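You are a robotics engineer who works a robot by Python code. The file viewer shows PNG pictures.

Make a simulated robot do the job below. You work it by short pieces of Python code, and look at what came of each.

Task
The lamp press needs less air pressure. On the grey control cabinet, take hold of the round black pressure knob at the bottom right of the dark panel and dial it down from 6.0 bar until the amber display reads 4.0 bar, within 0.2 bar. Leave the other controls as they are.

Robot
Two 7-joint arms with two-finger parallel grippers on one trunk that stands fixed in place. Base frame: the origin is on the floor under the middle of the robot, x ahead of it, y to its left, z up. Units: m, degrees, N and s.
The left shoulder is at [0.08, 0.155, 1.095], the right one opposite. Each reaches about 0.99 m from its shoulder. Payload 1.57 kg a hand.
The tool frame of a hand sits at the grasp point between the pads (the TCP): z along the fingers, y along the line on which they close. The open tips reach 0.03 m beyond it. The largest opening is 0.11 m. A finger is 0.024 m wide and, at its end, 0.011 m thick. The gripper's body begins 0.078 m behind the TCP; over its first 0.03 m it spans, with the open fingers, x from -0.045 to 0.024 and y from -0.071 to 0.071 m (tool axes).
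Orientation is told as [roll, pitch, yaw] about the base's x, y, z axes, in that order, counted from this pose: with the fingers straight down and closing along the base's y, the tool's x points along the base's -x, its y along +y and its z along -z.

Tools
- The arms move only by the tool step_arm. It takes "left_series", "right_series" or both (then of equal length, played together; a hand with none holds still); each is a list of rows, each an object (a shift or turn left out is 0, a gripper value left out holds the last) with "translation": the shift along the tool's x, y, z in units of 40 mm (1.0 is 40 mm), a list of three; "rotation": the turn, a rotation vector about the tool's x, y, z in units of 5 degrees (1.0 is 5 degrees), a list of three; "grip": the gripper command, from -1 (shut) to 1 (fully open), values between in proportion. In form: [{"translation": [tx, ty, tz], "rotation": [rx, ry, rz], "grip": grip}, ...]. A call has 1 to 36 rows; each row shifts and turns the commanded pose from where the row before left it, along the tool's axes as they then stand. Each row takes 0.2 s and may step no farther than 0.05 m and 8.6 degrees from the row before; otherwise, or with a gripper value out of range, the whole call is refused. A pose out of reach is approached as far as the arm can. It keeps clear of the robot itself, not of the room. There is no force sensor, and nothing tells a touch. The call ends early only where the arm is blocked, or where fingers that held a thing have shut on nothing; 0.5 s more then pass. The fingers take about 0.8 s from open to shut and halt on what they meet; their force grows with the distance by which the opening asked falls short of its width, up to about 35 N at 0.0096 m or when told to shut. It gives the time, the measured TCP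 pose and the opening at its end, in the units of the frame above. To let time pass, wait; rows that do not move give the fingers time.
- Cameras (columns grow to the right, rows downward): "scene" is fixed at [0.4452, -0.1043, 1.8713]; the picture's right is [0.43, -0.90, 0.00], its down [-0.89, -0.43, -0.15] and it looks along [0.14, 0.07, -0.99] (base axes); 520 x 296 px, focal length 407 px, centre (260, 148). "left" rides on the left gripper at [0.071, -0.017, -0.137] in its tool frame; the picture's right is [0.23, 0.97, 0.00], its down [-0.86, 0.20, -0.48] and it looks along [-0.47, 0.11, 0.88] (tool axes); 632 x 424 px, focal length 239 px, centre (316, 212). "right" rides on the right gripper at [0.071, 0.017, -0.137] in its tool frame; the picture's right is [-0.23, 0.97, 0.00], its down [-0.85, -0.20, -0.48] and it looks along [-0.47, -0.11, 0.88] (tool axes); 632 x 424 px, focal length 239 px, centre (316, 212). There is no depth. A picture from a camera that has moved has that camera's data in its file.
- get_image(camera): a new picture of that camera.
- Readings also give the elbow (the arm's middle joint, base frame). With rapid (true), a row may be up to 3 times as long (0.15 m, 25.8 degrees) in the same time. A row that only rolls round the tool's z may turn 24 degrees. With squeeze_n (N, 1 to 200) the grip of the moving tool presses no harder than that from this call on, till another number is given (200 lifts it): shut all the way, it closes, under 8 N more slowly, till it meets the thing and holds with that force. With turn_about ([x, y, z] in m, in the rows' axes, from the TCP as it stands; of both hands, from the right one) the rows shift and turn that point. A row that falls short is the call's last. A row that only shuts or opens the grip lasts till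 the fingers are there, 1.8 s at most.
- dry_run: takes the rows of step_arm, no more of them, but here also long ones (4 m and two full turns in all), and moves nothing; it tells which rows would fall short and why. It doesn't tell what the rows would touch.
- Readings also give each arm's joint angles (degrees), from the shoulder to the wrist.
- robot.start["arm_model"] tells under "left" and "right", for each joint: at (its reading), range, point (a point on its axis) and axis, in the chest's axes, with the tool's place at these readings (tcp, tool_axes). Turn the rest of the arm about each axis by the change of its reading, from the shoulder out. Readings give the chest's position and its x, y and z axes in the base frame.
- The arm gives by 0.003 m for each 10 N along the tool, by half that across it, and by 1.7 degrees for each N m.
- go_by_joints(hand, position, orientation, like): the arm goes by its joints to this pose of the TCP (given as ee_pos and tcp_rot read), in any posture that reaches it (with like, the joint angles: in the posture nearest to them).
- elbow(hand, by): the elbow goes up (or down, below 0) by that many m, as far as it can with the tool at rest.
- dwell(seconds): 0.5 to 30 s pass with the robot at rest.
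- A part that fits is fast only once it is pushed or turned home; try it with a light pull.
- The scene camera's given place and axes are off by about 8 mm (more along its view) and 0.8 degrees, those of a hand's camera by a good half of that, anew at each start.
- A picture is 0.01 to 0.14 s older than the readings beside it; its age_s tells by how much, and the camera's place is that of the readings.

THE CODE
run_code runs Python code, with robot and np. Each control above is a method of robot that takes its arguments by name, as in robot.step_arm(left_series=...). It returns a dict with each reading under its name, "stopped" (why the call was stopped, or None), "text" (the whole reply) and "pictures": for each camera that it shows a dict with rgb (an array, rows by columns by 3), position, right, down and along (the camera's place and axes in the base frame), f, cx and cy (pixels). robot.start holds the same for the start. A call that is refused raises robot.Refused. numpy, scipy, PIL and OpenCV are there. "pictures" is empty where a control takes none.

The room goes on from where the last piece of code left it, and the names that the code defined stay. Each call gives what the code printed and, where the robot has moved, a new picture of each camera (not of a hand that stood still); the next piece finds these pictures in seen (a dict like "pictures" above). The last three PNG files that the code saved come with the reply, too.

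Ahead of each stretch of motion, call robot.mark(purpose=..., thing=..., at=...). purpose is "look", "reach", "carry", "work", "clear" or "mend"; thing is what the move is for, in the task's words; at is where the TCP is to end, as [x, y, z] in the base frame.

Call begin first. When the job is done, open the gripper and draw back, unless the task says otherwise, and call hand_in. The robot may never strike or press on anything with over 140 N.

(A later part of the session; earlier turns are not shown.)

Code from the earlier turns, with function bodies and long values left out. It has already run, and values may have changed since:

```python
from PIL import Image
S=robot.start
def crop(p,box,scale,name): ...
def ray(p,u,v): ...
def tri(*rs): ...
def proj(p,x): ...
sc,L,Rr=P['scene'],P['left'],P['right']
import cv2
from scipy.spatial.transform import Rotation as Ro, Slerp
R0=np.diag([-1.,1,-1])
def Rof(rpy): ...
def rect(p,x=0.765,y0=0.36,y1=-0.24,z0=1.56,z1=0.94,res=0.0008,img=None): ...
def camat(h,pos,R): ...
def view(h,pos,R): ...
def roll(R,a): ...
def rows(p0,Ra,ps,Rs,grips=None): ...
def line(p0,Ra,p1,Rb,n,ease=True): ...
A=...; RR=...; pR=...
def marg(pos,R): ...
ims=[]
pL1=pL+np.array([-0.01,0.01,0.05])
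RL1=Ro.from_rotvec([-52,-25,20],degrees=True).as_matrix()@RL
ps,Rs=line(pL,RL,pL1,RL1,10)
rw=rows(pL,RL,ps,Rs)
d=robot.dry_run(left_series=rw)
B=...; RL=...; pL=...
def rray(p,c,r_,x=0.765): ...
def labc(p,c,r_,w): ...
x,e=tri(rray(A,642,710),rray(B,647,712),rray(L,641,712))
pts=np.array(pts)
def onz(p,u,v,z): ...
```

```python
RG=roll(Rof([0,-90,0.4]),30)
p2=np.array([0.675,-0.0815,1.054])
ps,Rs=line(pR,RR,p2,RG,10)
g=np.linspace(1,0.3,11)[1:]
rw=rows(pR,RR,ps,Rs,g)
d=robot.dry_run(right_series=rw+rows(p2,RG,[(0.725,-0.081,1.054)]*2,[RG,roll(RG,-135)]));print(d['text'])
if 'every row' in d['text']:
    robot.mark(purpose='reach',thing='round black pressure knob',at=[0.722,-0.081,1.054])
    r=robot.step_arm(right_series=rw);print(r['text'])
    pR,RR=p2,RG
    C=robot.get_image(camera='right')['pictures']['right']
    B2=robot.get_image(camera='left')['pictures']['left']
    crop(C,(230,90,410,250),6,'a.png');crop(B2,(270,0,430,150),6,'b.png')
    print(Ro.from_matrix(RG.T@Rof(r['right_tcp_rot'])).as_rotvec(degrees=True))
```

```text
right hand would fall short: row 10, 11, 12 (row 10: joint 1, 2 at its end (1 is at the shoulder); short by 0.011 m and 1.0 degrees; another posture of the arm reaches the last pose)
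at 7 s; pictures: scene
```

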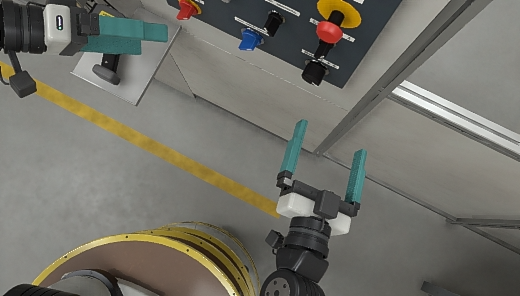

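```python
from scipy.optimize import least_squares
M=S['arm_model']['right'];CP=np.array(S['chest position']);CA=np.array(S['chest axes']).T
def fk(q):
    R=np.eye(3);t=np.zeros(3);J=[]
    for i in range(7):
        pt=np.array(M['point'][i]);ax=np.array(M['axis'][i]);ax=ax/np.linalg.norm(ax)
        J.append(CP+CA@(R@pt+t))
        Ri=Ro.from_rotvec(ax*np.radians(q[i]-M['at'][i])).as_matrix()
        t=t+R@(pt-Ri@pt);R=R@Ri
    return CP+CA@(R@np.array(M['tcp'])+t),CA@R@np.array(M['tool_axes']).T,J
q0=np.array(r['right_joint angles']);print(fk(q0)[0],fk(q0)[2][3])
def ik(p,R,q,fix=None):
    def f(x):
        a,b,_=fk(x);e=np.r_[(a-p)*1000,Ro.from_matrix(R.T@b).as_rotvec(degrees=True)*3,(x-q)*0.002]
        return np.r_[e,x[fix[0]]-fix[1]] if fix else e
    s=least_squares(f,q);return s.x,np.linalg.norm(s.fun[:6])
for nm,p in(('pre',p2),('grasp',np.array([0.725,-0.081,1.054]))):
    for j1 in(-70,-80,-90,-100,-110,-120,-128):
        q,e=ik(p,RG,np.array([j1,-50,-80,130,10,-30,0.]),(0,j1));print(nm,q.round(),round(e,2),fk(q)[2][3].round(2))
    for j1 in(0,20,40,60,80):
        q,e=ik(p,RG,np.array([j1,50,j1,120,10,-50,0.]),(0,j1));print(nm,'alt',q.round(),round(e,2),fk(q)[2][3].round(2))
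```

```text
[ 0.57588444 -0.16784777  1.19291016] [ 0.08380319 -0.36081777  1.43203463]
pre [-124. -110.  -90.  135.  -11.  -73.  -84.] 16.23 [ 0.32 -0.42  0.92]
pre [-125. -109.  -90.  135.  -11.  -74.  -83.] 13.49 [ 0.32 -0.41  0.92]
pre [-125. -109.  -90.  135.  -11.  -76.  -83.] 10.74 [ 0.33 -0.41  0.93]
pre [-126. -109.  -90.  135.  -11.  -77.  -82.] 7.97 [ 0.33 -0.41  0.93]
pre [-127. -108.  -90.  134.  -11.  -78.  -82.] 5.2 [ 0.34 -0.41  0.93]
pre [-128. -108.  -90.  134.  -11.  -80.  -82.] 2.42 [ 0.34 -0.4   0.94]
pre [-129. -107.  -90.  134.  -11.  -81.  -81.] 0.19 [ 0.34 -0.4   0.94]
pre alt [ -0.  39.  12. 134.   9. -83.  12.] 0.0 [ 0.35 -0.19  1.38]
pre alt [ 20.  44.  35. 134.   6. -85.  -3.] 0.0 [ 0.37 -0.28  1.34]
pre alt [ 40.  62.  61. 134.  -0. -86. -30.] 0.0 [ 0.37 -0.38  1.23]
pre alt [ 52. 108.  90. 134. -11. -80. -82.] 2.42 [ 0.34 -0.4   0.94]
pre alt [ 54. 108.  90. 135. -11. -77. -82.] 7.98 [ 0.33 -0.41  0.93]
grasp [-127. -105.  -90.  126.   -9.  -68.  -79.] 15.15 [ 0.34 -0.41  0.95]
grasp [-128. -105.  -90.  126.   -9.  -70.  -78.] 12.72 [ 0.34 -0.41  0.95]
grasp [-129. -105.  -90.  126.   -9.  -71.  -78.] 10.28 [ 0.35 -0.41  0.95]
grasp [-129. -104.  -90.  126.   -9.  -72.  -78.] 7.82 [ 0.35 -0.41  0.96]
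grasp [-130. -104.  -90.  126.   -9.  -73.  -78.] 5.34 [ 0.35 -0.4   0.96]
grasp [-131. -104.  -90.  125.   -9.  -74.  -78.] 2.84 [ 0.36 -0.4   0.96]
grasp [-131. -104.  -90.  125.   -9.  -75.  -77.] 0.83 [ 0.36 -0.4   0.96]
grasp alt [ -0.  41.  11. 125.   8. -77.  12.] 0.0 [ 0.36 -0.19  1.37]
grasp alt [ 20.  47.  35. 125.   5. -78.  -5.] 0.0 [ 0.38 -0.28  1.32]
grasp alt [ 40.  67.  63. 125.  -1. -79. -34.] 0.0 [ 0.38 -0.38  1.2 ]
grasp alt [ 49. 104.  90. 125.  -9. -74. -78.] 2.84 [ 0.36 -0.4   0.96]
grasp alt [ 51. 104.  90. 126.  -9. -72. -78.] 7.82 [ 0.35 -0.41  0.96]
at 7 s; pictures: none, as the robot has not moved
```

```python
for pp in((0.64,-0.0815,1.054),(0.66,-0.0815,1.054)):
  for j1 in(0,10,20):
    q1,e=ik(np.array(pp),RG,np.array([j1,40,j1+10,134,9,-83,10.]),(0,j1));print(pp,q1.round(1),round(e,2))
    for s in np.linspace(0,1,6):
        a,b,J=fk(q0+(q1-q0)*s);print('   ',a.round(3),b[:,2].round(2),'elbow',J[3].round(2))
```

```text
(0.64, -0.0815, 1.054) [ -0.   37.4  12.8 140.    9.7 -88.   12.7] 0.0
    [ 0.576 -0.168  1.193] [ 0.95  0.17 -0.26] elbow [ 0.08 -0.36  1.43]
    [ 0.587 -0.164  1.246] [ 1.    0.03 -0.09] elbow [ 0.08 -0.28  1.47]
    [ 0.605 -0.133  1.245] [ 1.   -0.01  0.01] elbow [ 0.12 -0.21  1.48]
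    [ 0.627 -0.102  1.197] [1.   0.01 0.04] elbow [ 0.19 -0.16  1.47]
    [ 0.64  -0.084  1.123] [1.   0.03 0.02] elbow [ 0.27 -0.16  1.44]
    [ 0.64  -0.082  1.054] [1.   0.01 0.  ] elbow [ 0.35 -0.19  1.38]
(0.64, -0.0815, 1.054) [ 10.   39.4  24.  140.    8.3 -89.1   5.6] 0.0
    [ 0.576 -0.168  1.193] [ 0.95  0.17 -0.26] elbow [ 0.08 -0.36  1.43]
    [ 0.586 -0.16   1.249] [ 1.    0.03 -0.08] elbow [ 0.08 -0.28  1.47]
    [ 0.607 -0.125  1.242] [1.   0.   0.01] elbow [ 0.13 -0.2   1.48]
    [ 0.629 -0.093  1.184] [1.   0.03 0.02] elbow [ 0.2  -0.17  1.47]
    [ 0.64  -0.076  1.109] [1.   0.05 0.  ] elbow [ 0.29 -0.18  1.43]
    [ 0.64  -0.082  1.054] [1.   0.01 0.  ] elbow [ 0.35 -0.23  1.37]
(0.64, -0.0815, 1.054) [ 20.   43.2  35.4 140.    6.5 -90.1  -2.7] 0.0
    [ 0.576 -0.168  1.193] [ 0.95  0.17 -0.26] elbow [ 0.08 -0.36  1.43]
    [ 0.587 -0.155  1.25 ] [ 1.    0.03 -0.08] elbow [ 0.08 -0.27  1.47]
    [ 0.609 -0.114  1.233] [ 1.    0.03 -0.  ] elbow [ 0.13 -0.2   1.48]
    [ 0.631 -0.08   1.163] [ 1.    0.06 -0.01] elbow [ 0.22 -0.17  1.46]
    [ 0.639 -0.066  1.089] [ 1.    0.08 -0.03] elbow [ 0.31 -0.2   1.41]
    [ 0.64  -0.082  1.054] [1.   0.01 0.  ] elbow [ 0.36 -0.27  1.34]
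(0.66, -0.0815, 1.054) [ -0.   38.   12.2 136.6   9.2 -85.2  12.5] 0.0
    [ 0.576 -0.168  1.193] [ 0.95  0.17 -0.26] elbow [ 0.08 -0.36  1.43]
    [ 0.59  -0.164  1.249] [ 1.    0.03 -0.09] elbow [ 0.08 -0.28  1.47]
    [ 0.612 -0.134  1.25 ] [ 1.   -0.01  0.01] elbow [ 0.12 -0.21  1.48]
    [ 0.638 -0.101  1.202] [1.   0.01 0.04] elbow [ 0.19 -0.16  1.47]
    [ 0.656 -0.083  1.126] [1.   0.03 0.02] elbow [ 0.28 -0.16  1.44]
    [ 0.66  -0.081  1.054] [1.   0.01 0.  ] elbow [ 0.35 -0.19  1.38]
(0.66, -0.0815, 1.054) [ 10.   40.   23.5 136.6   7.8 -86.2   5.3] 0.0
    [ 0.576 -0.168  1.193] [ 0.95  0.17 -0.26] elbow [ 0.08 -0.36  1.43]
    [ 0.589 -0.161  1.252] [ 1.    0.03 -0.08] elbow [ 0.08 -0.28  1.47]
    [ 0.613 -0.125  1.247] [1.   0.01 0.01] elbow [ 0.13 -0.2   1.48]
    [ 0.64  -0.091  1.189] [1.   0.03 0.02] elbow [ 0.21 -0.17  1.47]
    [ 0.656 -0.075  1.112] [1.   0.05 0.  ] elbow [ 0.29 -0.18  1.43]
    [ 0.66  -0.082  1.054] [1.   0.01 0.  ] elbow [ 0.36 -0.23  1.36]
(0.66, -0.0815, 1.054) [ 20.   43.8  35.2 136.6   6.  -87.3  -3.1] 0.0
    [ 0.576 -0.168  1.193] [ 0.95  0.17 -0.26] elbow [ 0.08 -0.36  1.43]
    [ 0.589 -0.155  1.253] [ 1.    0.04 -0.08] elbow [ 0.08 -0.27  1.47]
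    [ 0.615 -0.113  1.238] [ 1.    0.03 -0.  ] elbow [ 0.14 -0.2   1.48]
    [ 0.642 -0.078  1.168] [ 1.    0.07 -0.01] elbow [ 0.22 -0.17  1.46]
    [ 0.655 -0.064  1.091] [ 1.    0.08 -0.03] elbow [ 0.31 -0.2   1.41]
    [ 0.66  -0.082  1.054] [1.   0.01 0.  ] elbow [ 0.36 -0.28  1.34]
at 7 s; pictures: none, as the robot has not moved
```

```python
import warnings;warnings.filterwarnings('ignore')
p2=np.array([0.652,-0.0815,1.054])
q1,e=ik(p2,RG,np.array([3,40,15,134,9,-83,10.]),(0,3))
rpy=Ro.from_matrix(RG@R0.T).as_euler('xyz',degrees=True);print(rpy,np.abs(Rof(rpy)-RG).max(),q1)
robot.mark(purpose='reach',thing='round black pressure knob',at=[0.722,-0.081,1.054])
r=robot.go_by_joints(hand='right',position=p2.tolist(),orientation=rpy.tolist(),like=q1.tolist());print(r['text'])
pR,RR=p2,RG
C=robot.get_image(camera='right')['pictures']['right']
B2=robot.get_image(camera='left')['pictures']['left']
crop(C,(230,90,410,250),6,'a.png');crop(B2,(270,0,430,150),6,'b.png')
print(Ro.from_matrix(RG.T@Rof(r['right_tcp_rot'])).as_rotvec(degrees=True))
```

```text
[ 90.  -60.  -89.6] 2.7755575615628914e-16 [  2.99999764  38.17103362  15.77238596 137.98323975   9.009888
 -86.60423005  10.51061352]
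clock: 10.6
left_ee_pos: [0.5822, 0.1837, 1.2717]
left_tcp_rot: [-56.3, -12.2, 28.4]
left_finger_gap: 0.11
left_joint angles: [17.8, 2.9, -2.8, 102.1, 52.7, 65.1, -20.9]
left_elbow: [0.1335, 0.2356, 1.4757]
right_ee_pos: [0.6529, -0.0808, 1.0539]
right_tcp_rot: [90.0, -60.3, -89.5]
right_finger_gap: 0.11
right_joint angles: [2.2, 37.5, 15.1, 138.6, 9.3, -86.7, 10.8]
right_elbow: [0.3487, -0.2024, 1.3795]
chest position: [0.0831, 0.0008, 1.0942]
chest axes: [[1.0, 0.0, -0.0029], [0.0, 1.0, -0.0004], [0.0029, 0.0004, 1.0]]
[-0.08673324  0.04977316 -0.29999992]
at 11 s; pictures: scene, right, a.png, b.png
```

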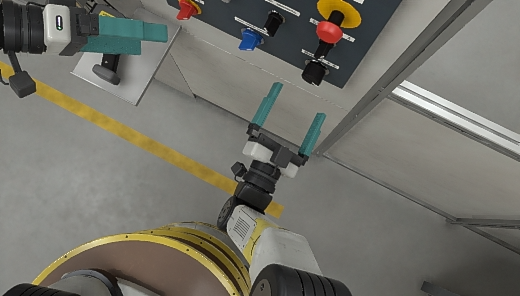

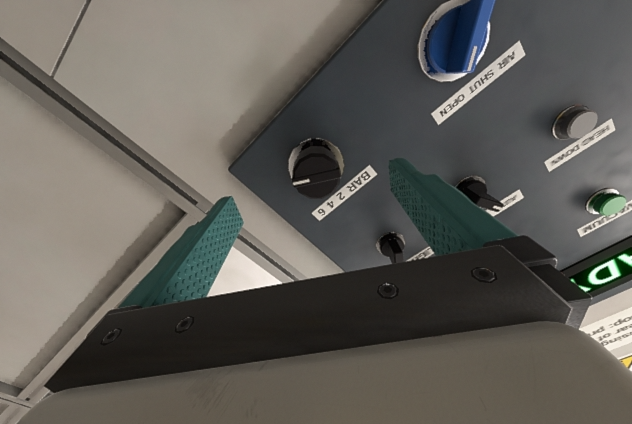

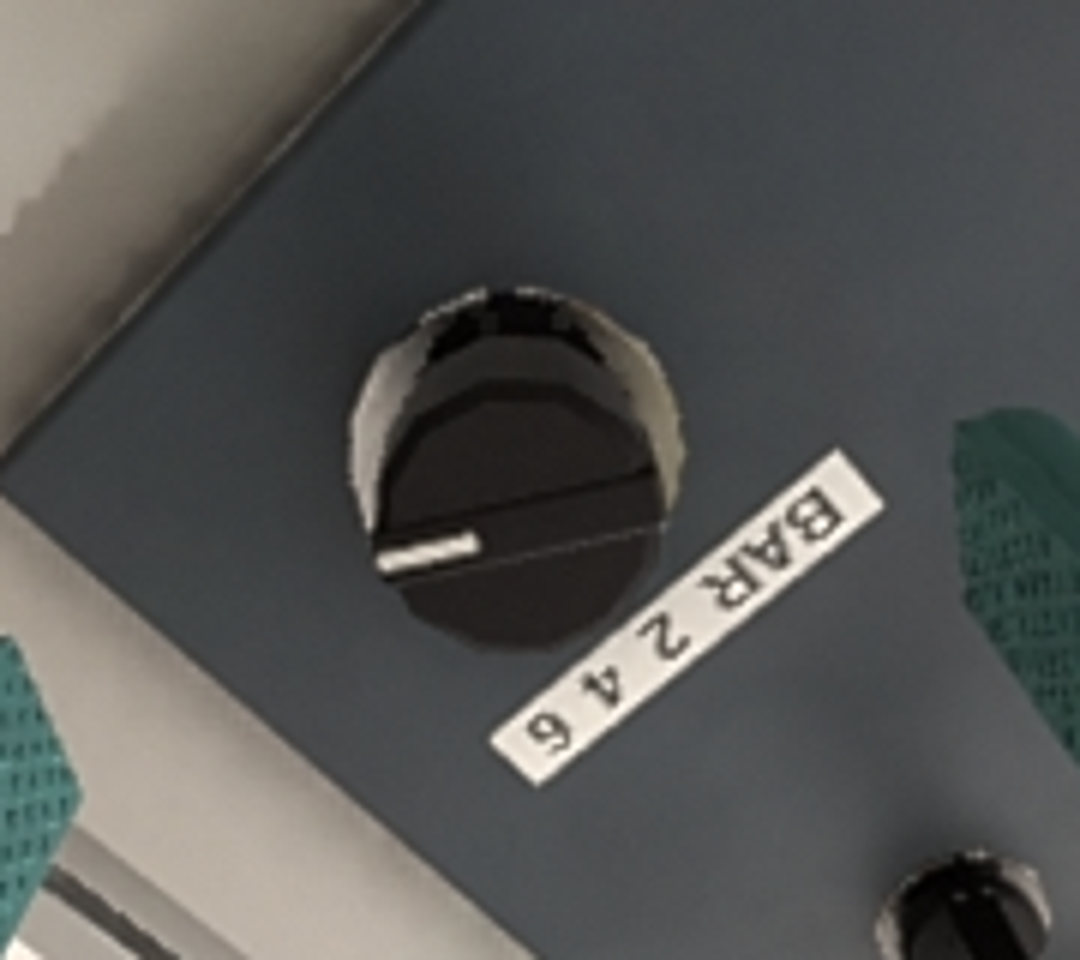

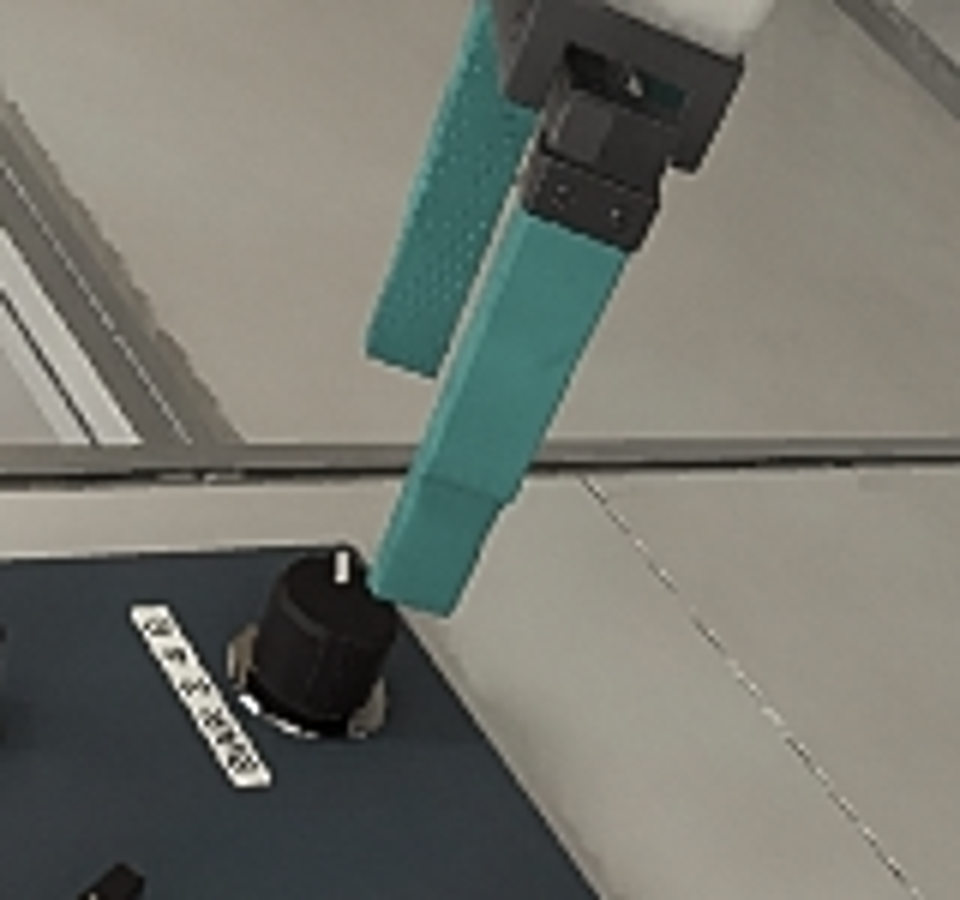

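```python
pm=np.array(r['right_ee_pos']);Rm=Rof(r['right_tcp_rot'])
for sx in(1,-1):
    for sy in(-1,1):
        x=pm+Rm@np.array([0.012*sx,0.055*sy,0.03]);print(sx,sy,proj(C,x).round(1),((proj(B2,x)-[270,0])*6).round())
print('ptr in',tri(ray(A,310.3,46.4),ray(C,310,180.2)),tri(ray(A,310.3,46.4),ray(C,310,180.2),ray(L,115.8,194.6),ray(B,327,97)))
print('ptr out',tri(ray(A,295.7,46.6),ray(C,293,183.8)))
print('top',tri(ray(A,315.6,45.8),ray(C,317,178.3)))
print('base',tri(ray(A,315.4,61.7),ray(C,316.2,165.8)),tri(ray(A,315.4,61.7),ray(C,316.2,165.8),ray(L,121,218.3),ray(B,321.2,113.2)))
print('corner',tri(rray(A,642,710),ray(C,229,169.5)))
crop(C,(200,140,420,250),6,'a.png')
im=rect(C,x=0.7255,y0=-0.041,y1=-0.121,z0=1.094,z1=1.014,res=0.0001);im=np.clip(im*2.0,0,255).astype('u1');im[400,:]=255;im[:,400]=255
Image.fromarray(im).save('b.png')
```

```text
1 -1 [240.6 191.9] [423. 383.]
1 1 [385.2 159.7] [435. 598.]
-1 -1 [251.7 218.4] [351. 358.]
-1 1 [388.1 189.9] [354. 573.]
ptr in (array([ 0.7179994 , -0.08709191,  1.05417123]), [0.0007413696124395574, 0.0007413696124394314]) (array([ 0.72264127, -0.08601625,  1.05332961]), [0.0015033728101233477, 0.0028540440125569186, 0.0016007523829768902, 0.0011068324299309137])
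ptr out (array([ 0.71787324, -0.10082259,  1.04604318]), [0.000860040126277908, 0.0008600401262778957])
top (array([ 0.71798004, -0.08152866,  1.05694414]), [0.0010908728524543058, 0.00109087285245435])
base (array([ 0.7568903 , -0.08204617,  1.05718948]), [0.0008046922334281288, 0.0008046922334279682]) (array([ 0.75836142, -0.08136954,  1.05651968]), [0.0010428800594273044, 0.001471597465729389, 0.0015278977167173424, 0.0014907166010834608])
corner (array([ 0.75746976, -0.15256737,  0.99717759]), [0.0015414440006424805, 0.0015414440006424246])
at 11 s; pictures: a.png, b.png
```

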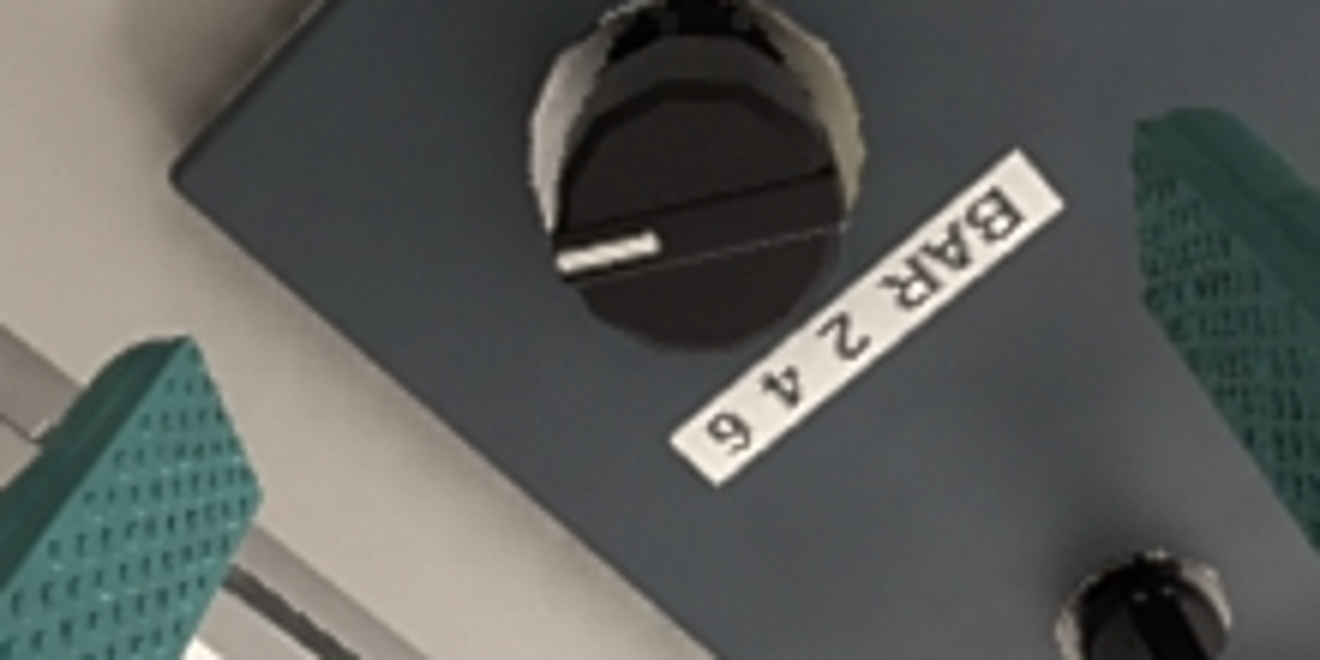

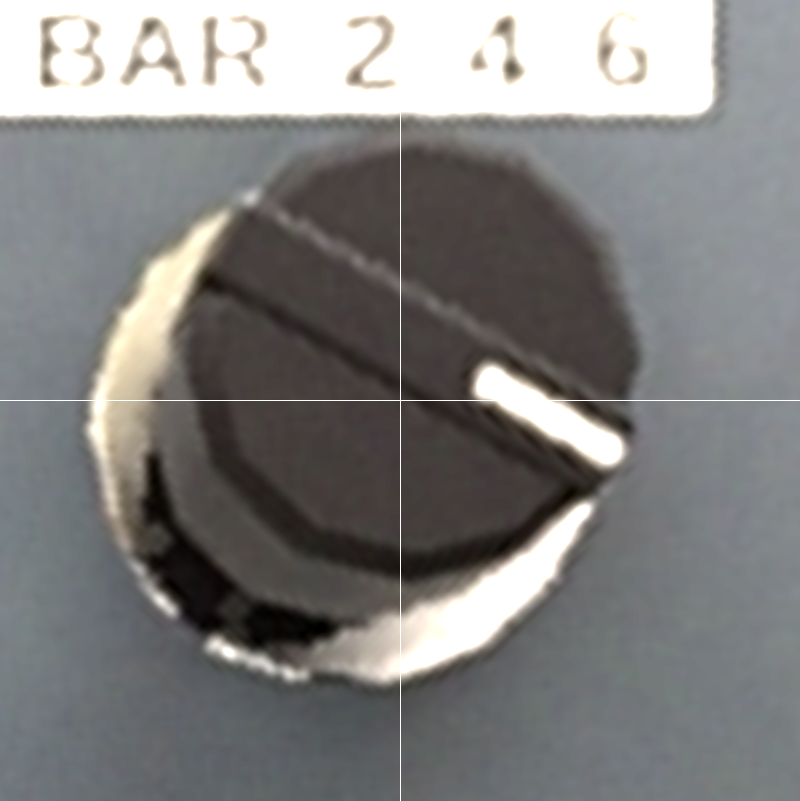

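```python
def r2p(p,c,r_,x=0.765): return proj(p,[x,0.36-c*0.0008,1.56-r_*0.0008])
views={'A':(A,'right'),'C':(C,'right'),'L':(L,'left'),'B':(B,'left'),'B2':(B2,'left'),'S':(sc,'scene')}
obs={
 'pin':{'A':(310.3,46.4),'C':(310,180.2),'L':(115.8,194.6),'B':(327,97)},
 'pout':{'A':(295.7,46.6),'C':(293,183.8),'L':(110.3,191.6),'B':(327.1,92)},
 'base':{'A':(315.4,61.7),'C':(316.2,165.8),'L':(121,218.3),'B':(321.2,113.2)},
 'top':{'A':(315.6,46.0),'C':(317.3,178.0)},
 'corner':{'A':r2p(A,642,710),'B':r2p(B,647,712),'C':(228.3,169.8),'S':(342.4,88.8)},
 'bar':{'A':r2p(A,550,578.5),'B':r2p(B,559.5,585),'C':(230+682/6,90+625/6)},
 'air':{'A':r2p(A,352.5,579),'B':r2p(B,367,585)},
 'hd':{'A':r2p(A,286.5,423.5),'B':r2p(B,303,433.5)},
 'auto':{'A':r2p(A,418,407.6),'B':r2p(B,431,418)}}
for k,w,X in(('bar',60,(0.7586,-0.0811,1.0979)),('air',60,(0.7558,0.0714,1.0991)),('hd',48,(0.7536,0.1216,1.2188))):
    o=np.array(C['position']);q=o+(np.array(X)-o)*(0.765-o[0])/(X[0]-o[0]);c0,r0=int((0.36-q[1])/0.0008),int((1.56-q[2])/0.0008)
    cc=labc(C,c0,r0-2,w);print(k,c0,r0,cc,r2p(C,*cc));obs[k]['C']=r2p(C,*cc)
names=list(obs);X0=np.array([tri(*[ray(views[v][0],*uv) for v,uv in obs[k].items()])[0] for k in names])
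def adj(p,e):
    Bm=np.array([p['right'],p['down'],p['along']]).T;Bn=Bm@Ro.from_rotvec(e[3:],degrees=True).as_matrix()
    return dict(position=np.array(p['position'])+Bm@e[:3]/1000,right=Bn[:,0],down=Bn[:,1],along=Bn[:,2],f=p['f'],cx=p['cx'],cy=p['cy'],rgb=p['rgb'])
pl0=np.array(S['left_ee_pos']);Rl0=Rof(S['left_tcp_rot'])
def f(x):
    E={'right':x[0:6],'left':x[6:12],'scene':x[12:18]};g=x[18]/1000;tz=x[19]/1000;X=x[20:].reshape(-1,3)/1000
    c={v:adj(p,E[h]) for v,(p,h) in views.items()}
    o=[E['right']/[3,3,4,.35,.35,.35],E['left']/[3,3,4,.35,.35,.35],E['scene']/[6,6,9,.6,.6,.6],[(x[18]-57)/3,(x[19]-30)/1.5]]
    for k,Xi in zip(names,X):
        for v,uv in obs[k].items():o.append((proj(c[v],Xi)-uv)/(0.5 if v=='C' else 0.9))
    for (sx,sy),uv in{(1,-1):(231.5,196),(-1,-1):(243.5,222),(1,1):(389,160.3),(-1,1):(390.5,189.7)}.items():
        o.append((proj(c['C'],pm+Rm@[0.012*sx,g*sy,tz])-uv)/0.7)
    for (sx,sy),uv in{(1,-1):(250,160),(-1,-1):(247.5,189),(1,1):(396.5,193),(-1,1):(386,218.5)}.items():
        o.append((proj(c['L'],pl0+Rl0@[0.012*sx,g*sy,tz])-uv)/1.0)
    for (sx,sy),uv in{(1,-1):(435,379),(-1,-1):(367,355),(-1,1):(370,578)}.items():
        o.append((proj(c['B2'],pm+Rm@[0.012*sx,g*sy,tz])-(np.array(uv)/6+[270,0]))/1.0)
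    return np.concatenate(o)
s=least_squares(f,np.r_[np.zeros(18),57,30,X0.ravel()*1000]);print(s.cost,len(s.fun),s.x[:20].round(2))
cov=np.linalg.inv(s.jac.T@s.jac);sd=np.sqrt(np.diag(cov))[20:].reshape(-1,3)
for k,Xi,e in zip(names,s.x[20:].reshape(-1,3),sd):print(k,Xi.round(1),e.round(1))
ER,EL=s.x[:6],s.x[6:12]
```

```text
bar 553 574 (554.4999923706055, 567.9999980926514) [343.19045126 194.68104369]
air 355 571 (352.99999237060547, 568.9999980926514) [475.96853875  85.73560209]
hd 288 413 (283.0, 410.5) [581.35000272 145.24755718]
22.231674071739114 100 [ 9.600e-01 -2.630e+00  9.850e+00  2.000e-02  3.300e-01  4.800e-01
 -4.390e+00  1.390e+00 -2.900e-01 -5.000e-02  1.200e-01 -7.000e-02
 -1.600e+00 -1.500e-01  6.600e-01  2.000e-02 -2.600e-01 -4.000e-02
  5.670e+01  3.091e+01]
pin [ 723.9  -85.  1056.9] [1.1 0.6 0.5]
pout [ 724.5  -98.4 1048.9] [1.1 0.6 0.5]
base [ 760.1  -79.9 1060. ] [1.2 0.6 0.6]
top [ 724.   -79.1 1059.8] [1.5 0.6 0.6]
corner [ 761.1 -148.1 1001.2] [1.6 1.  0.7]
bar [ 758.4  -79.8 1102.3] [1.5 0.7 0.7]
air [ 758.1   71.1 1102.7] [1.4 0.8 0.7]
hd [ 756.7  122.4 1221.5] [1.4 1.1 1. ]
auto [ 758.8   20.6 1232.9] [1.9 1.2 1.1]
at 11 s; pictures: none, as the robot has not moved
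```

```python
p3=np.array([0.7205,-0.0803,1.0588])
ps,Rs=line(pR,RR,p3,RG,7)
rw=rows(pR,RR,ps,Rs,[0.7,0.4,0.2,0.15,0.15,0.15,0.15])
d=robot.dry_run(right_series=rw+rows(p3,RG,[p3],[roll(RG,-135)]));print(d['text'])
if 'every row' in d['text']:
    robot.mark(purpose='reach',thing='round black pressure knob',at=p3.tolist())
    r=robot.step_arm(right_series=rw);print(r['text'])
    pR=p3
    D=robot.get_image(camera='right')['pictures']['right']
    B3=robot.get_image(camera='left')['pictures']['left']
    crop(D,(230,120,410,280),6,'a.png');crop(B3,(280,50,380,150),9,'b.png')
    print(Ro.from_matrix(RG.T@Rof(r['right_tcp_rot'])).as_rotvec(degrees=True))
```

```text
every row is in reach
clock: 12.8
left_ee_pos: [0.5822, 0.1837, 1.2717]
left_tcp_rot: [-56.3, -12.2, 28.4]
left_finger_gap: 0.11
left_joint angles: [17.8, 2.9, -2.8, 102.1, 52.7, 65.2, -20.9]
left_elbow: [0.1335, 0.2356, 1.4757]
right_ee_pos: [0.7213, -0.0796, 1.0596]
right_tcp_rot: [89.8, -60.3, -89.3]
right_finger_gap: 0.0629
right_joint angles: [2.4, 39.6, 14.2, 126.7, 8.3, -76.8, 9.6]
right_elbow: [0.36, -0.2012, 1.3673]
right joints allow a turn about the tool's z of: [260.0, -310.0]
chest position: [0.0832, 0.0008, 1.0942]
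chest axes: [[1.0, 0.0, -0.003], [0.0, 1.0, -0.0004], [0.003, 0.0004, 1.0]]
[-0.0602003   0.14879554 -0.30025923]
at 13 s; pictures: scene, right, a.png, b.png
```

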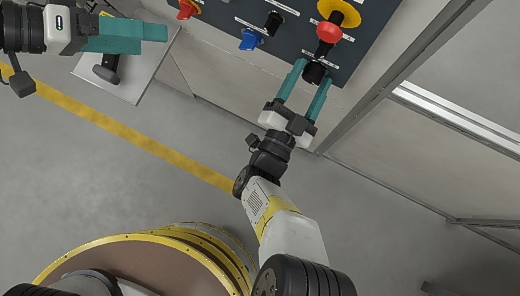

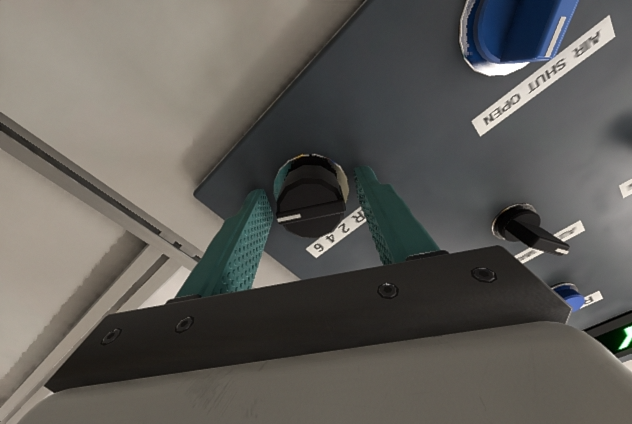

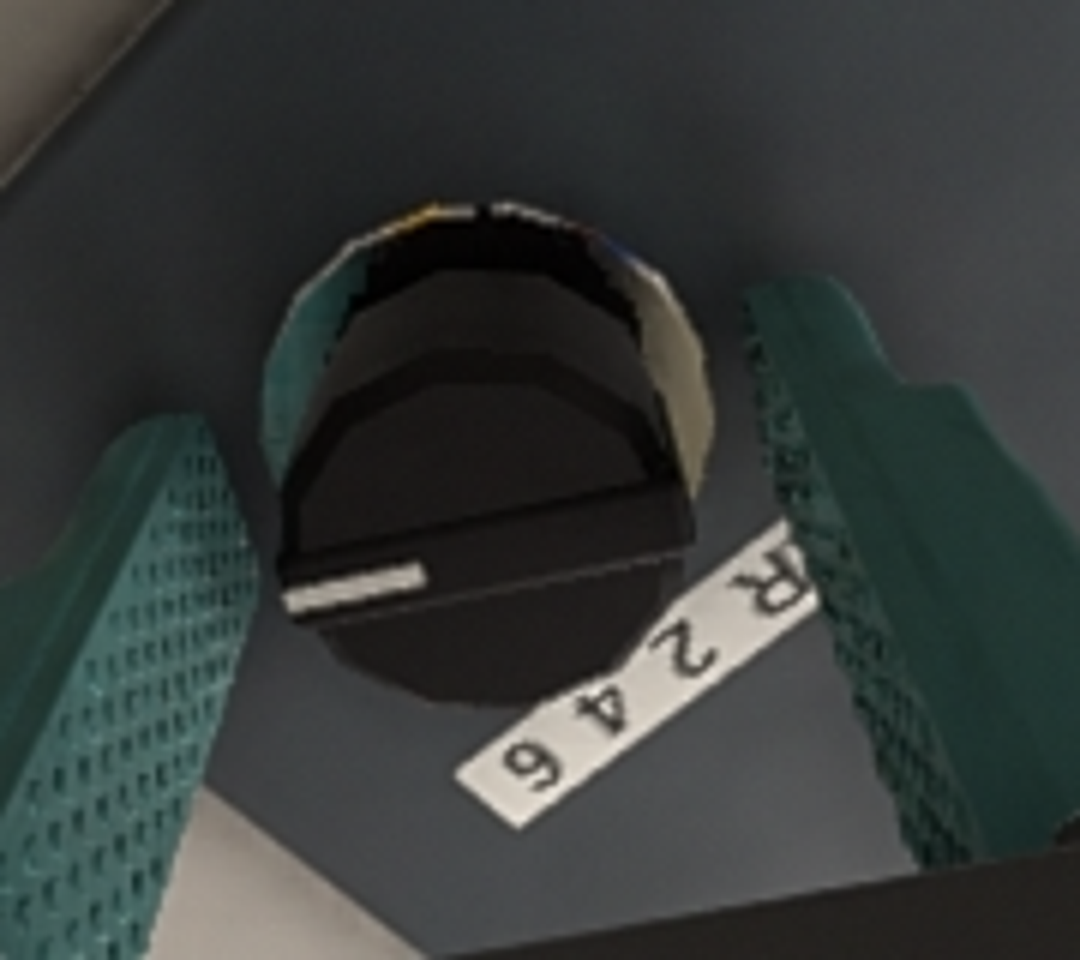

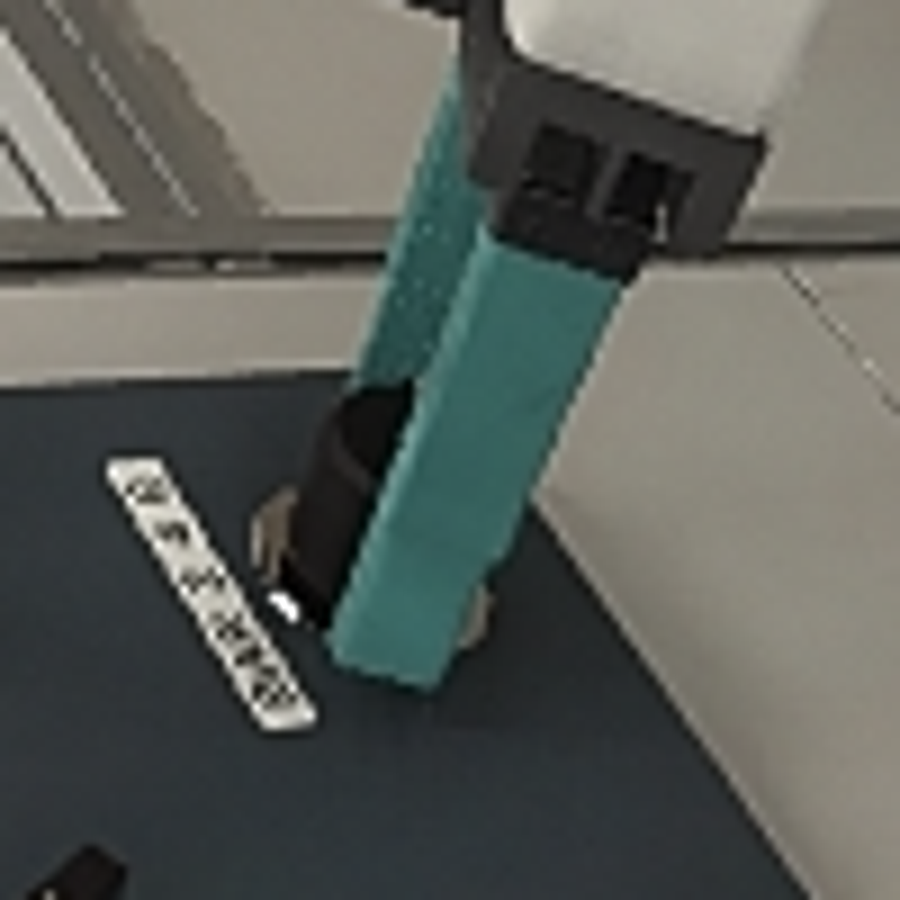

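```python
pd_=np.array(r['right_ee_pos']);Rd=Rof(r['right_tcp_rot'])
cD=lambda a,b:(230+a/6,120+b/6)
views['D']=(D,'right')
obs['pin']['D']=cD(425,574);obs['pout']['D']=cD(285,605)
Da=adj(D,ER)
def intool(uv,z):
    o,d=ray(Da,*uv);o=Rd.T@(o-pd_);d=Rd.T@d;return (o+d*(z-o[2])/d[2])*1000
tips=[intool(cD(*a),0.0305) for a in((205,415),(260,565),(745,290),(768,455))];print(np.round(tips,1),np.mean(tips,0).round(1))
s=least_squares(f,s.x);print(s.cost,s.x[:20].round(2))
for k,Xi in zip(names,s.x[20:].reshape(-1,3)):print(k,Xi.round(1),(Rd.T@(Xi-pd_*1000)).round(1))
for z in(0.002,0.004,0.006):
    c4=[intool(cD(*a),z) for a in((277,578),(297,628),(686,480),(697,540))];print(z,np.mean(c4,0).round(1),np.round(c4,1).tolist())
for z in(0.036,0.039):
    ring=np.array([intool(cD(*a),z) for a in((262,420),(268,350),(296,292),(350,240),(435,203),(505,200),(590,225),(660,275),(705,350),(716,420),(700,490))])
    sol=np.linalg.lstsq(np.c_[2*ring[:,:2],np.ones(len(ring))],(ring[:,:2]**2).sum(1),rcond=None)[0];print('ring',z,sol[:2],np.sqrt(sol[2]+sol[:2]@sol[:2]))
```

```text
[[ 12.6 -33.   30.5]
 [ -8.4 -33.1  30.5]
 [ 12.8  32.   30.5]
 [ -8.4  31.4  30.5]] [ 2.2 -0.7 30.5]
26.74618564830676 [ 2.090e+00 -2.510e+00  1.019e+01  7.000e-02 -0.000e+00  4.400e-01
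 -4.340e+00  1.450e+00 -1.700e-01 -2.000e-02  9.000e-02 -4.000e-02
 -1.560e+00 -8.000e-02  6.700e-01  1.000e-02 -2.500e-01 -4.000e-02
  5.664e+01  3.092e+01]
pin [ 724.1  -85.5 1056.4] [-0.1 -6.7  2.7]
pout [ 724.3  -98.8 1048.6] [  0.  -22.2   2.9]
base [ 760.2  -80.2 1059.7] [-0.6 -0.7 38.9]
top [ 724.1  -79.3 1059.7] [0.1 0.3 2.8]
corner [ 761.1 -148.4 1000.8] [ 16.8 -89.2  39.3]
bar [ 758.7  -80.2 1102. ] [-37.3  20.2  37.3]
air [ 758.6   70.5 1102.5] [ 36.8 151.4  38.6]
hd [ 757.8  121.5 1221.1] [-40.9 254.4  38.1]
auto [ 759.7   19.8 1232.4] [-101.1  171.7   39. ]
0.002 [ 1.1 -1.1  2. ] [[3.8, -22.7, 2.0], [-2.5, -22.5, 2.0], [4.9, 20.5, 2.0], [-2.0, 20.4, 2.0]]
0.004 [ 0.  -1.4  4. ] [[2.8, -23.3, 4.0], [-3.6, -23.2, 4.0], [3.9, 20.5, 4.0], [-3.1, 20.4, 4.0]]
0.006 [-1.  -1.7  6. ] [[1.8, -23.9, 6.0], [-4.7, -23.8, 6.0], [2.9, 20.6, 6.0], [-4.2, 20.5, 6.0]]
ring 0.036 [ 1.03117304 -1.26044072] 28.13486772337118
ring 0.039 [-0.22986257 -1.60387011] 28.652251149522478
at 13 s; pictures: none, as the robot has not moved
```

```python
def disp(name='a.png'):
    p=robot.get_image(camera='left')['pictures']['left']
    Image.fromarray(rect(p,y0=0.06,y1=-0.16,z0=1.47,z1=1.36,res=0.0004)).save(name);return p
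p4=p3+RG@[0,-0.0006,0]
robot.mark(purpose='reach',thing='round black pressure knob',at=p4.tolist())
r=robot.step_arm(right_series=rows(pR,RR,[p4],[RG],[-1]),squeeze_n=25);pR=p4
print(r['right_finger_gap'],r['right_ee_pos'],r['stopped'])
if 0.038<r['right_finger_gap']<0.05:
    robot.mark(purpose='work',thing='round black pressure knob',at=p4.tolist())
    r=robot.step_arm(right_series=[{'rotation':[0,0,-a/5]} for a in(3,6,8,8,6,4)]);print(r['text'])
    RR=roll(RG,-35)
    print(Ro.from_matrix(RG.T@Rof(r['right_tcp_rot'])).as_rotvec(degrees=True))
disp();
```

```text
0.0442 [0.7205, -0.0795, 1.0588] None
clock: 16.0
left_ee_pos: [0.5822, 0.1841, 1.2716]
left_tcp_rot: [-56.3, -12.2, 28.4]
left_finger_gap: 0.11
left_joint angles: [17.8, 2.9, -2.8, 102.1, 52.7, 65.2, -20.9]
left_elbow: [0.1335, 0.2356, 1.4757]
right_ee_pos: [0.7204, -0.0794, 1.0585]
right_tcp_rot: [-87.6, -85.0, 87.8]
right_finger_gap: 0.0441
right_joint angles: [-6.4, 38.9, 3.8, 126.8, 9.6, -76.1, -18.9]
right_elbow: [0.3547, -0.1678, 1.3768]
right joints allow a turn about the tool's z of: [300.0, -270.0]
chest position: [0.0832, 0.001, 1.0942]
chest axes: [[1.0, -0.0001, -0.003], [0.0001, 1.0, -0.0006], [0.003, 0.0006, 1.0]]
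[  0.25335095   0.16138111 -34.99517606]
at 16 s; pictures: scene, right, a.png
```

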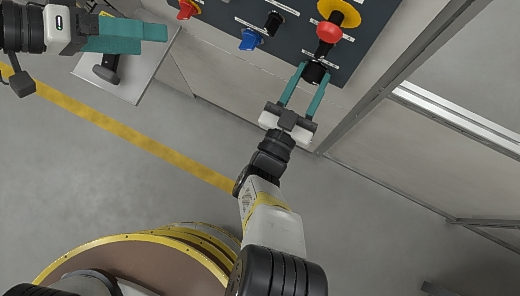

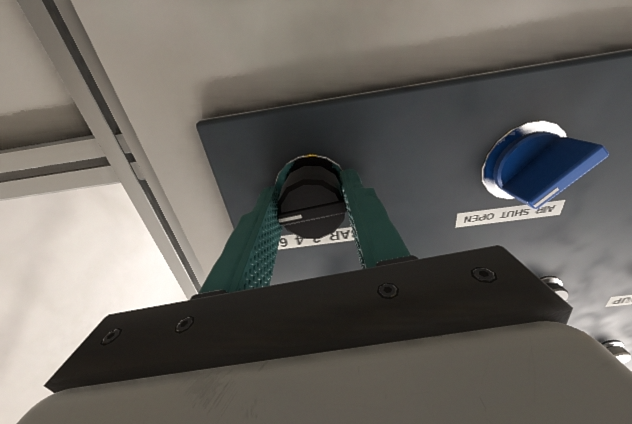

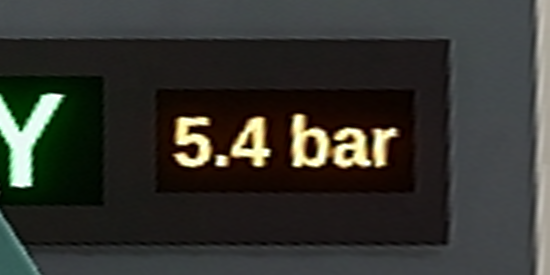

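```python
st=(4,7,8,8,8,8,8,8,8,8,6,4);print(sum(st))
rw=[{'rotation':[0,0,-a/5]} for a in st]
d=robot.dry_run(right_series=rw+[{'translation':[0,0,-3]}]);print(d['text'])
if 'every row' in d['text']:
    robot.mark(purpose='work',thing='round black pressure knob',at=p4.tolist())
    r=robot.step_arm(right_series=rw);print(r['text'])
    RR=roll(RG,-120)
    print(Ro.from_matrix(RG.T@Rof(r['right_tcp_rot'])).as_rotvec(degrees=True))
disp();
```

```text
85
every row is in reach
clock: 18.6
left_ee_pos: [0.5821, 0.184, 1.2717]
left_tcp_rot: [-56.3, -12.2, 28.4]
left_finger_gap: 0.11
left_joint angles: [17.8, 3.0, -2.8, 102.0, 52.7, 65.1, -20.9]
left_elbow: [0.136, 0.2389, 1.4742]
right_ee_pos: [0.7205, -0.0823, 1.0606]
right_tcp_rot: [-90.0, -0.1, 90.1]
right_finger_gap: 0.0441
right_joint angles: [-26.6, 40.6, -20.4, 126.8, 10.8, -73.6, -88.8]
right_elbow: [0.3403, -0.0815, 1.3844]
right joints allow a turn about the tool's z of: [360.0, -190.0]
chest position: [0.0829, 0.0011, 1.0943]
chest axes: [[1.0, 0.0, -0.0027], [0.0, 1.0, -0.0006], [0.0027, 0.0006, 1.0]]
[   0.31421381    0.181046   -119.89967877]
at 19 s; pictures: scene, right, a.png
```

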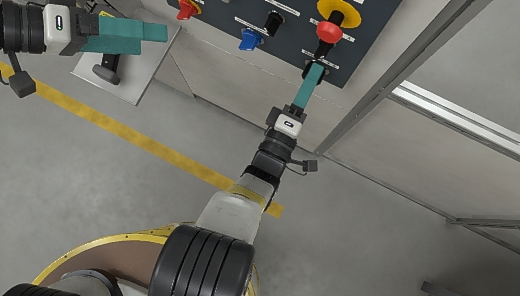

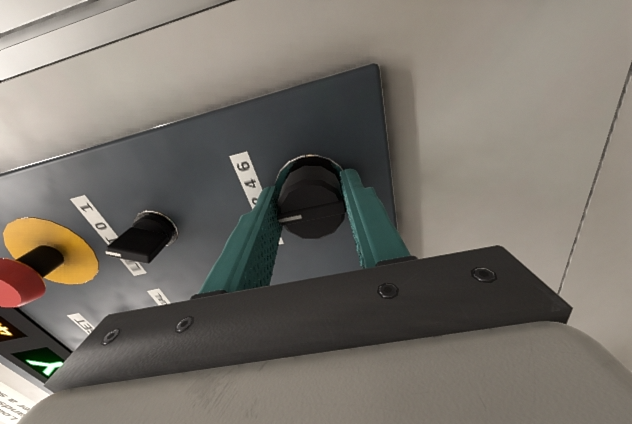

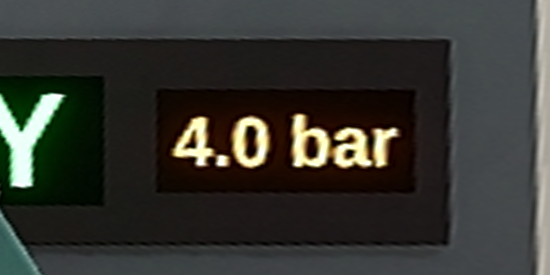

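```python
rw=[{'grip':0.35}]+[{'translation':[0,0,-a/40],'grip':g} for a,g in zip((8,17,25,25,17,8),(0.35,0.5,0.7,0.9,1,1))]
print(robot.dry_run(right_series=rw)['text'])
robot.mark(purpose='clear',thing='round black pressure knob',at=(p4-0.1*RG[:,2]).tolist())
r=robot.step_arm(right_series=rw);print(r['text'])
import time;time.sleep(1.5)
Bf=disp()
Image.fromarray(np.hstack([rect(B),rect(Bf)])).save('b.png')
sf=robot.get_image(camera='scene')['pictures']['scene']
Image.fromarray(np.vstack([sc['rgb'][0:100,160:380],sf['rgb'][0:100,160:380]])).resize((1100,1000),Image.BICUBIC).save('c.png')
```

```text
every row is in reach
clock: 20.8
left_ee_pos: [0.5823, 0.1841, 1.2716]
left_tcp_rot: [-56.3, -12.2, 28.4]
left_finger_gap: 0.11
left_joint angles: [17.8, 3.0, -2.8, 102.0, 52.7, 65.1, -20.9]
left_elbow: [0.136, 0.2389, 1.4742]
right_ee_pos: [0.622, -0.0828, 1.0601]
right_tcp_rot: [-90.0, 0.0, 90.2]
right_finger_gap: 0.1101
right_joint angles: [-30.3, 36.4, -19.9, 144.0, 13.6, -86.1, -88.1]
right_elbow: [0.3136, -0.081, 1.4062]
right joints allow a turn about the tool's z of: [360.0, -140.0]
chest position: [0.0829, 0.0011, 1.0943]
chest axes: [[1.0, 0.0, -0.0028], [0.0, 1.0, -0.0006], [0.0028, 0.0006, 1.0]]
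at 21 s; pictures: scene, right, a.png, b.png, c.png
```

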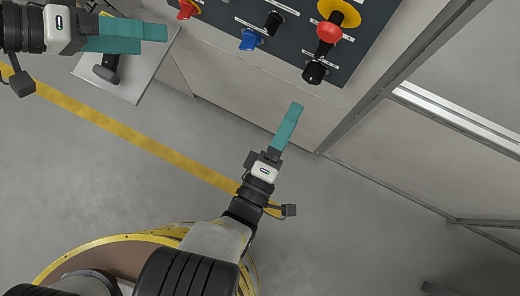

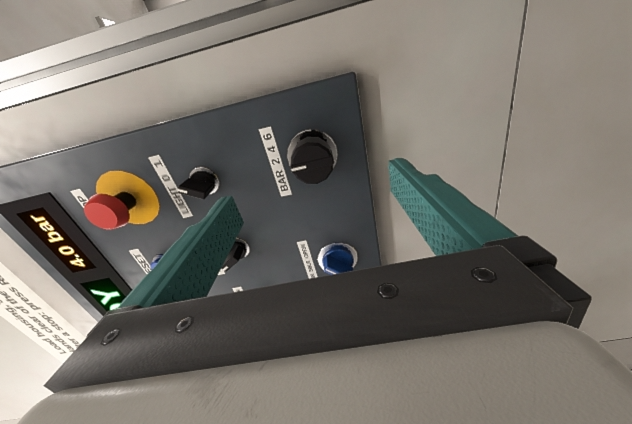

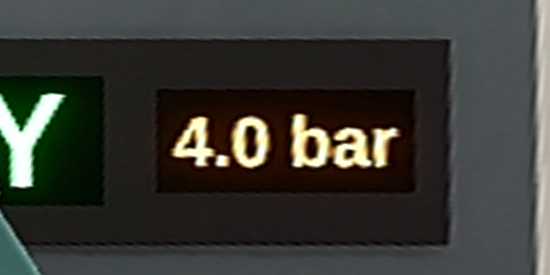

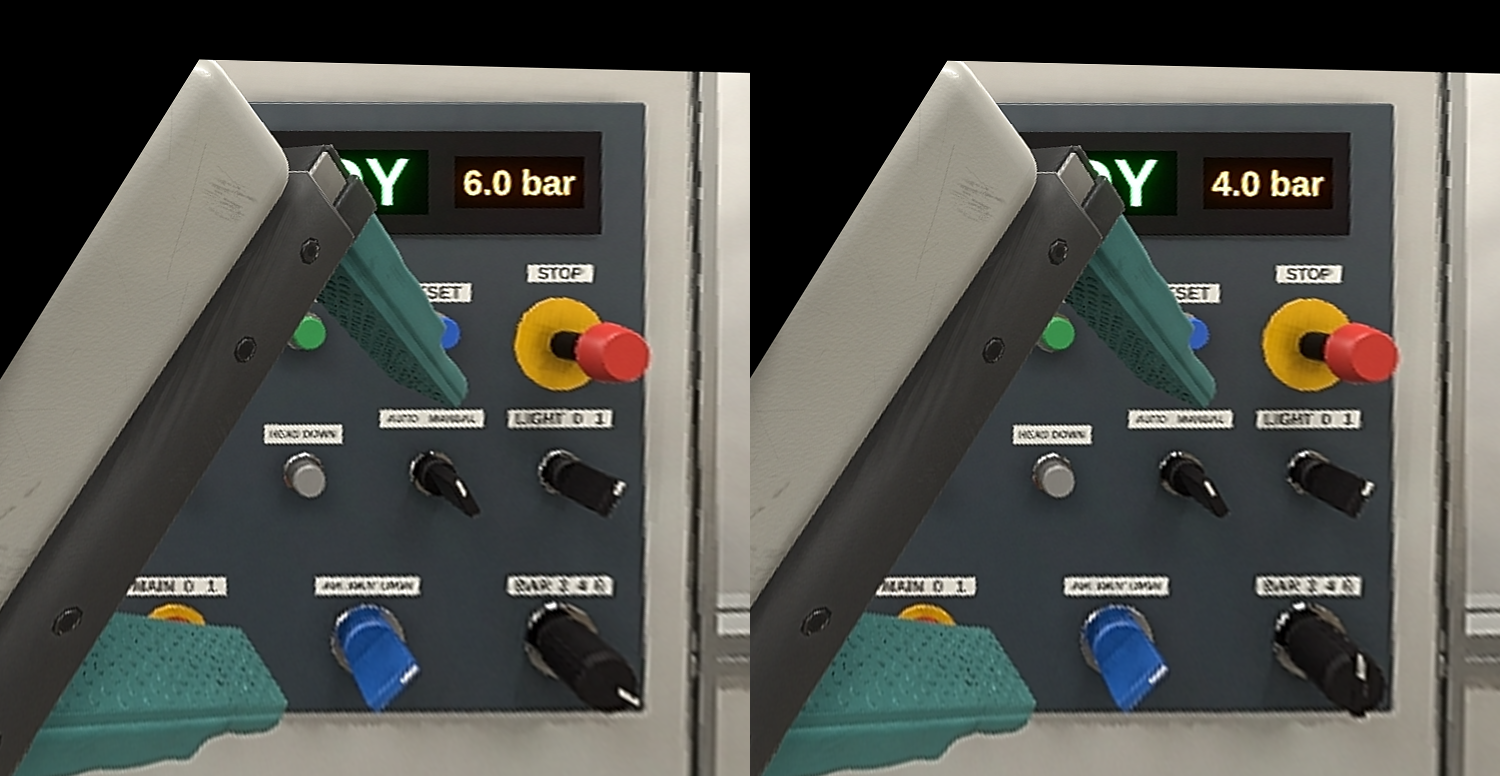

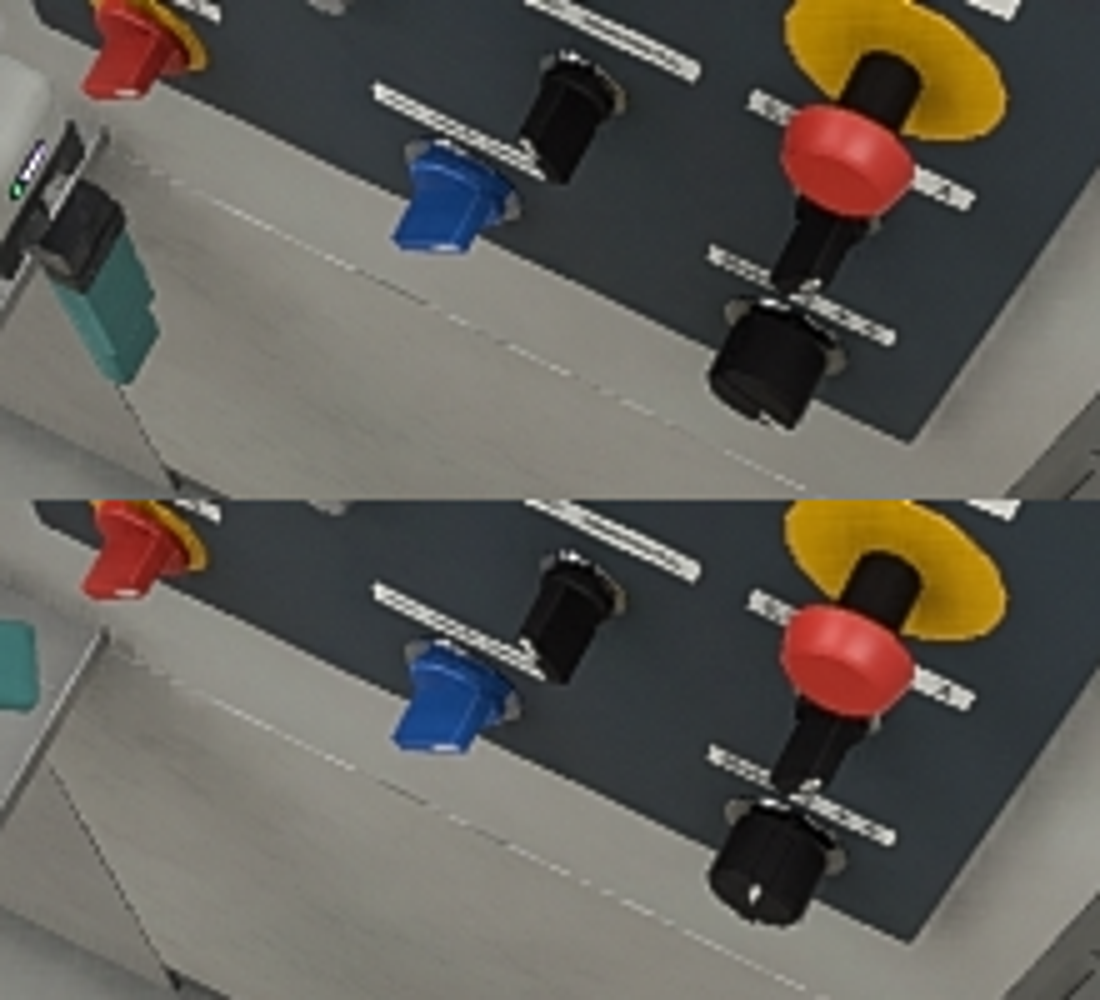

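Request:
hand_in()

```text
Handed in.
```

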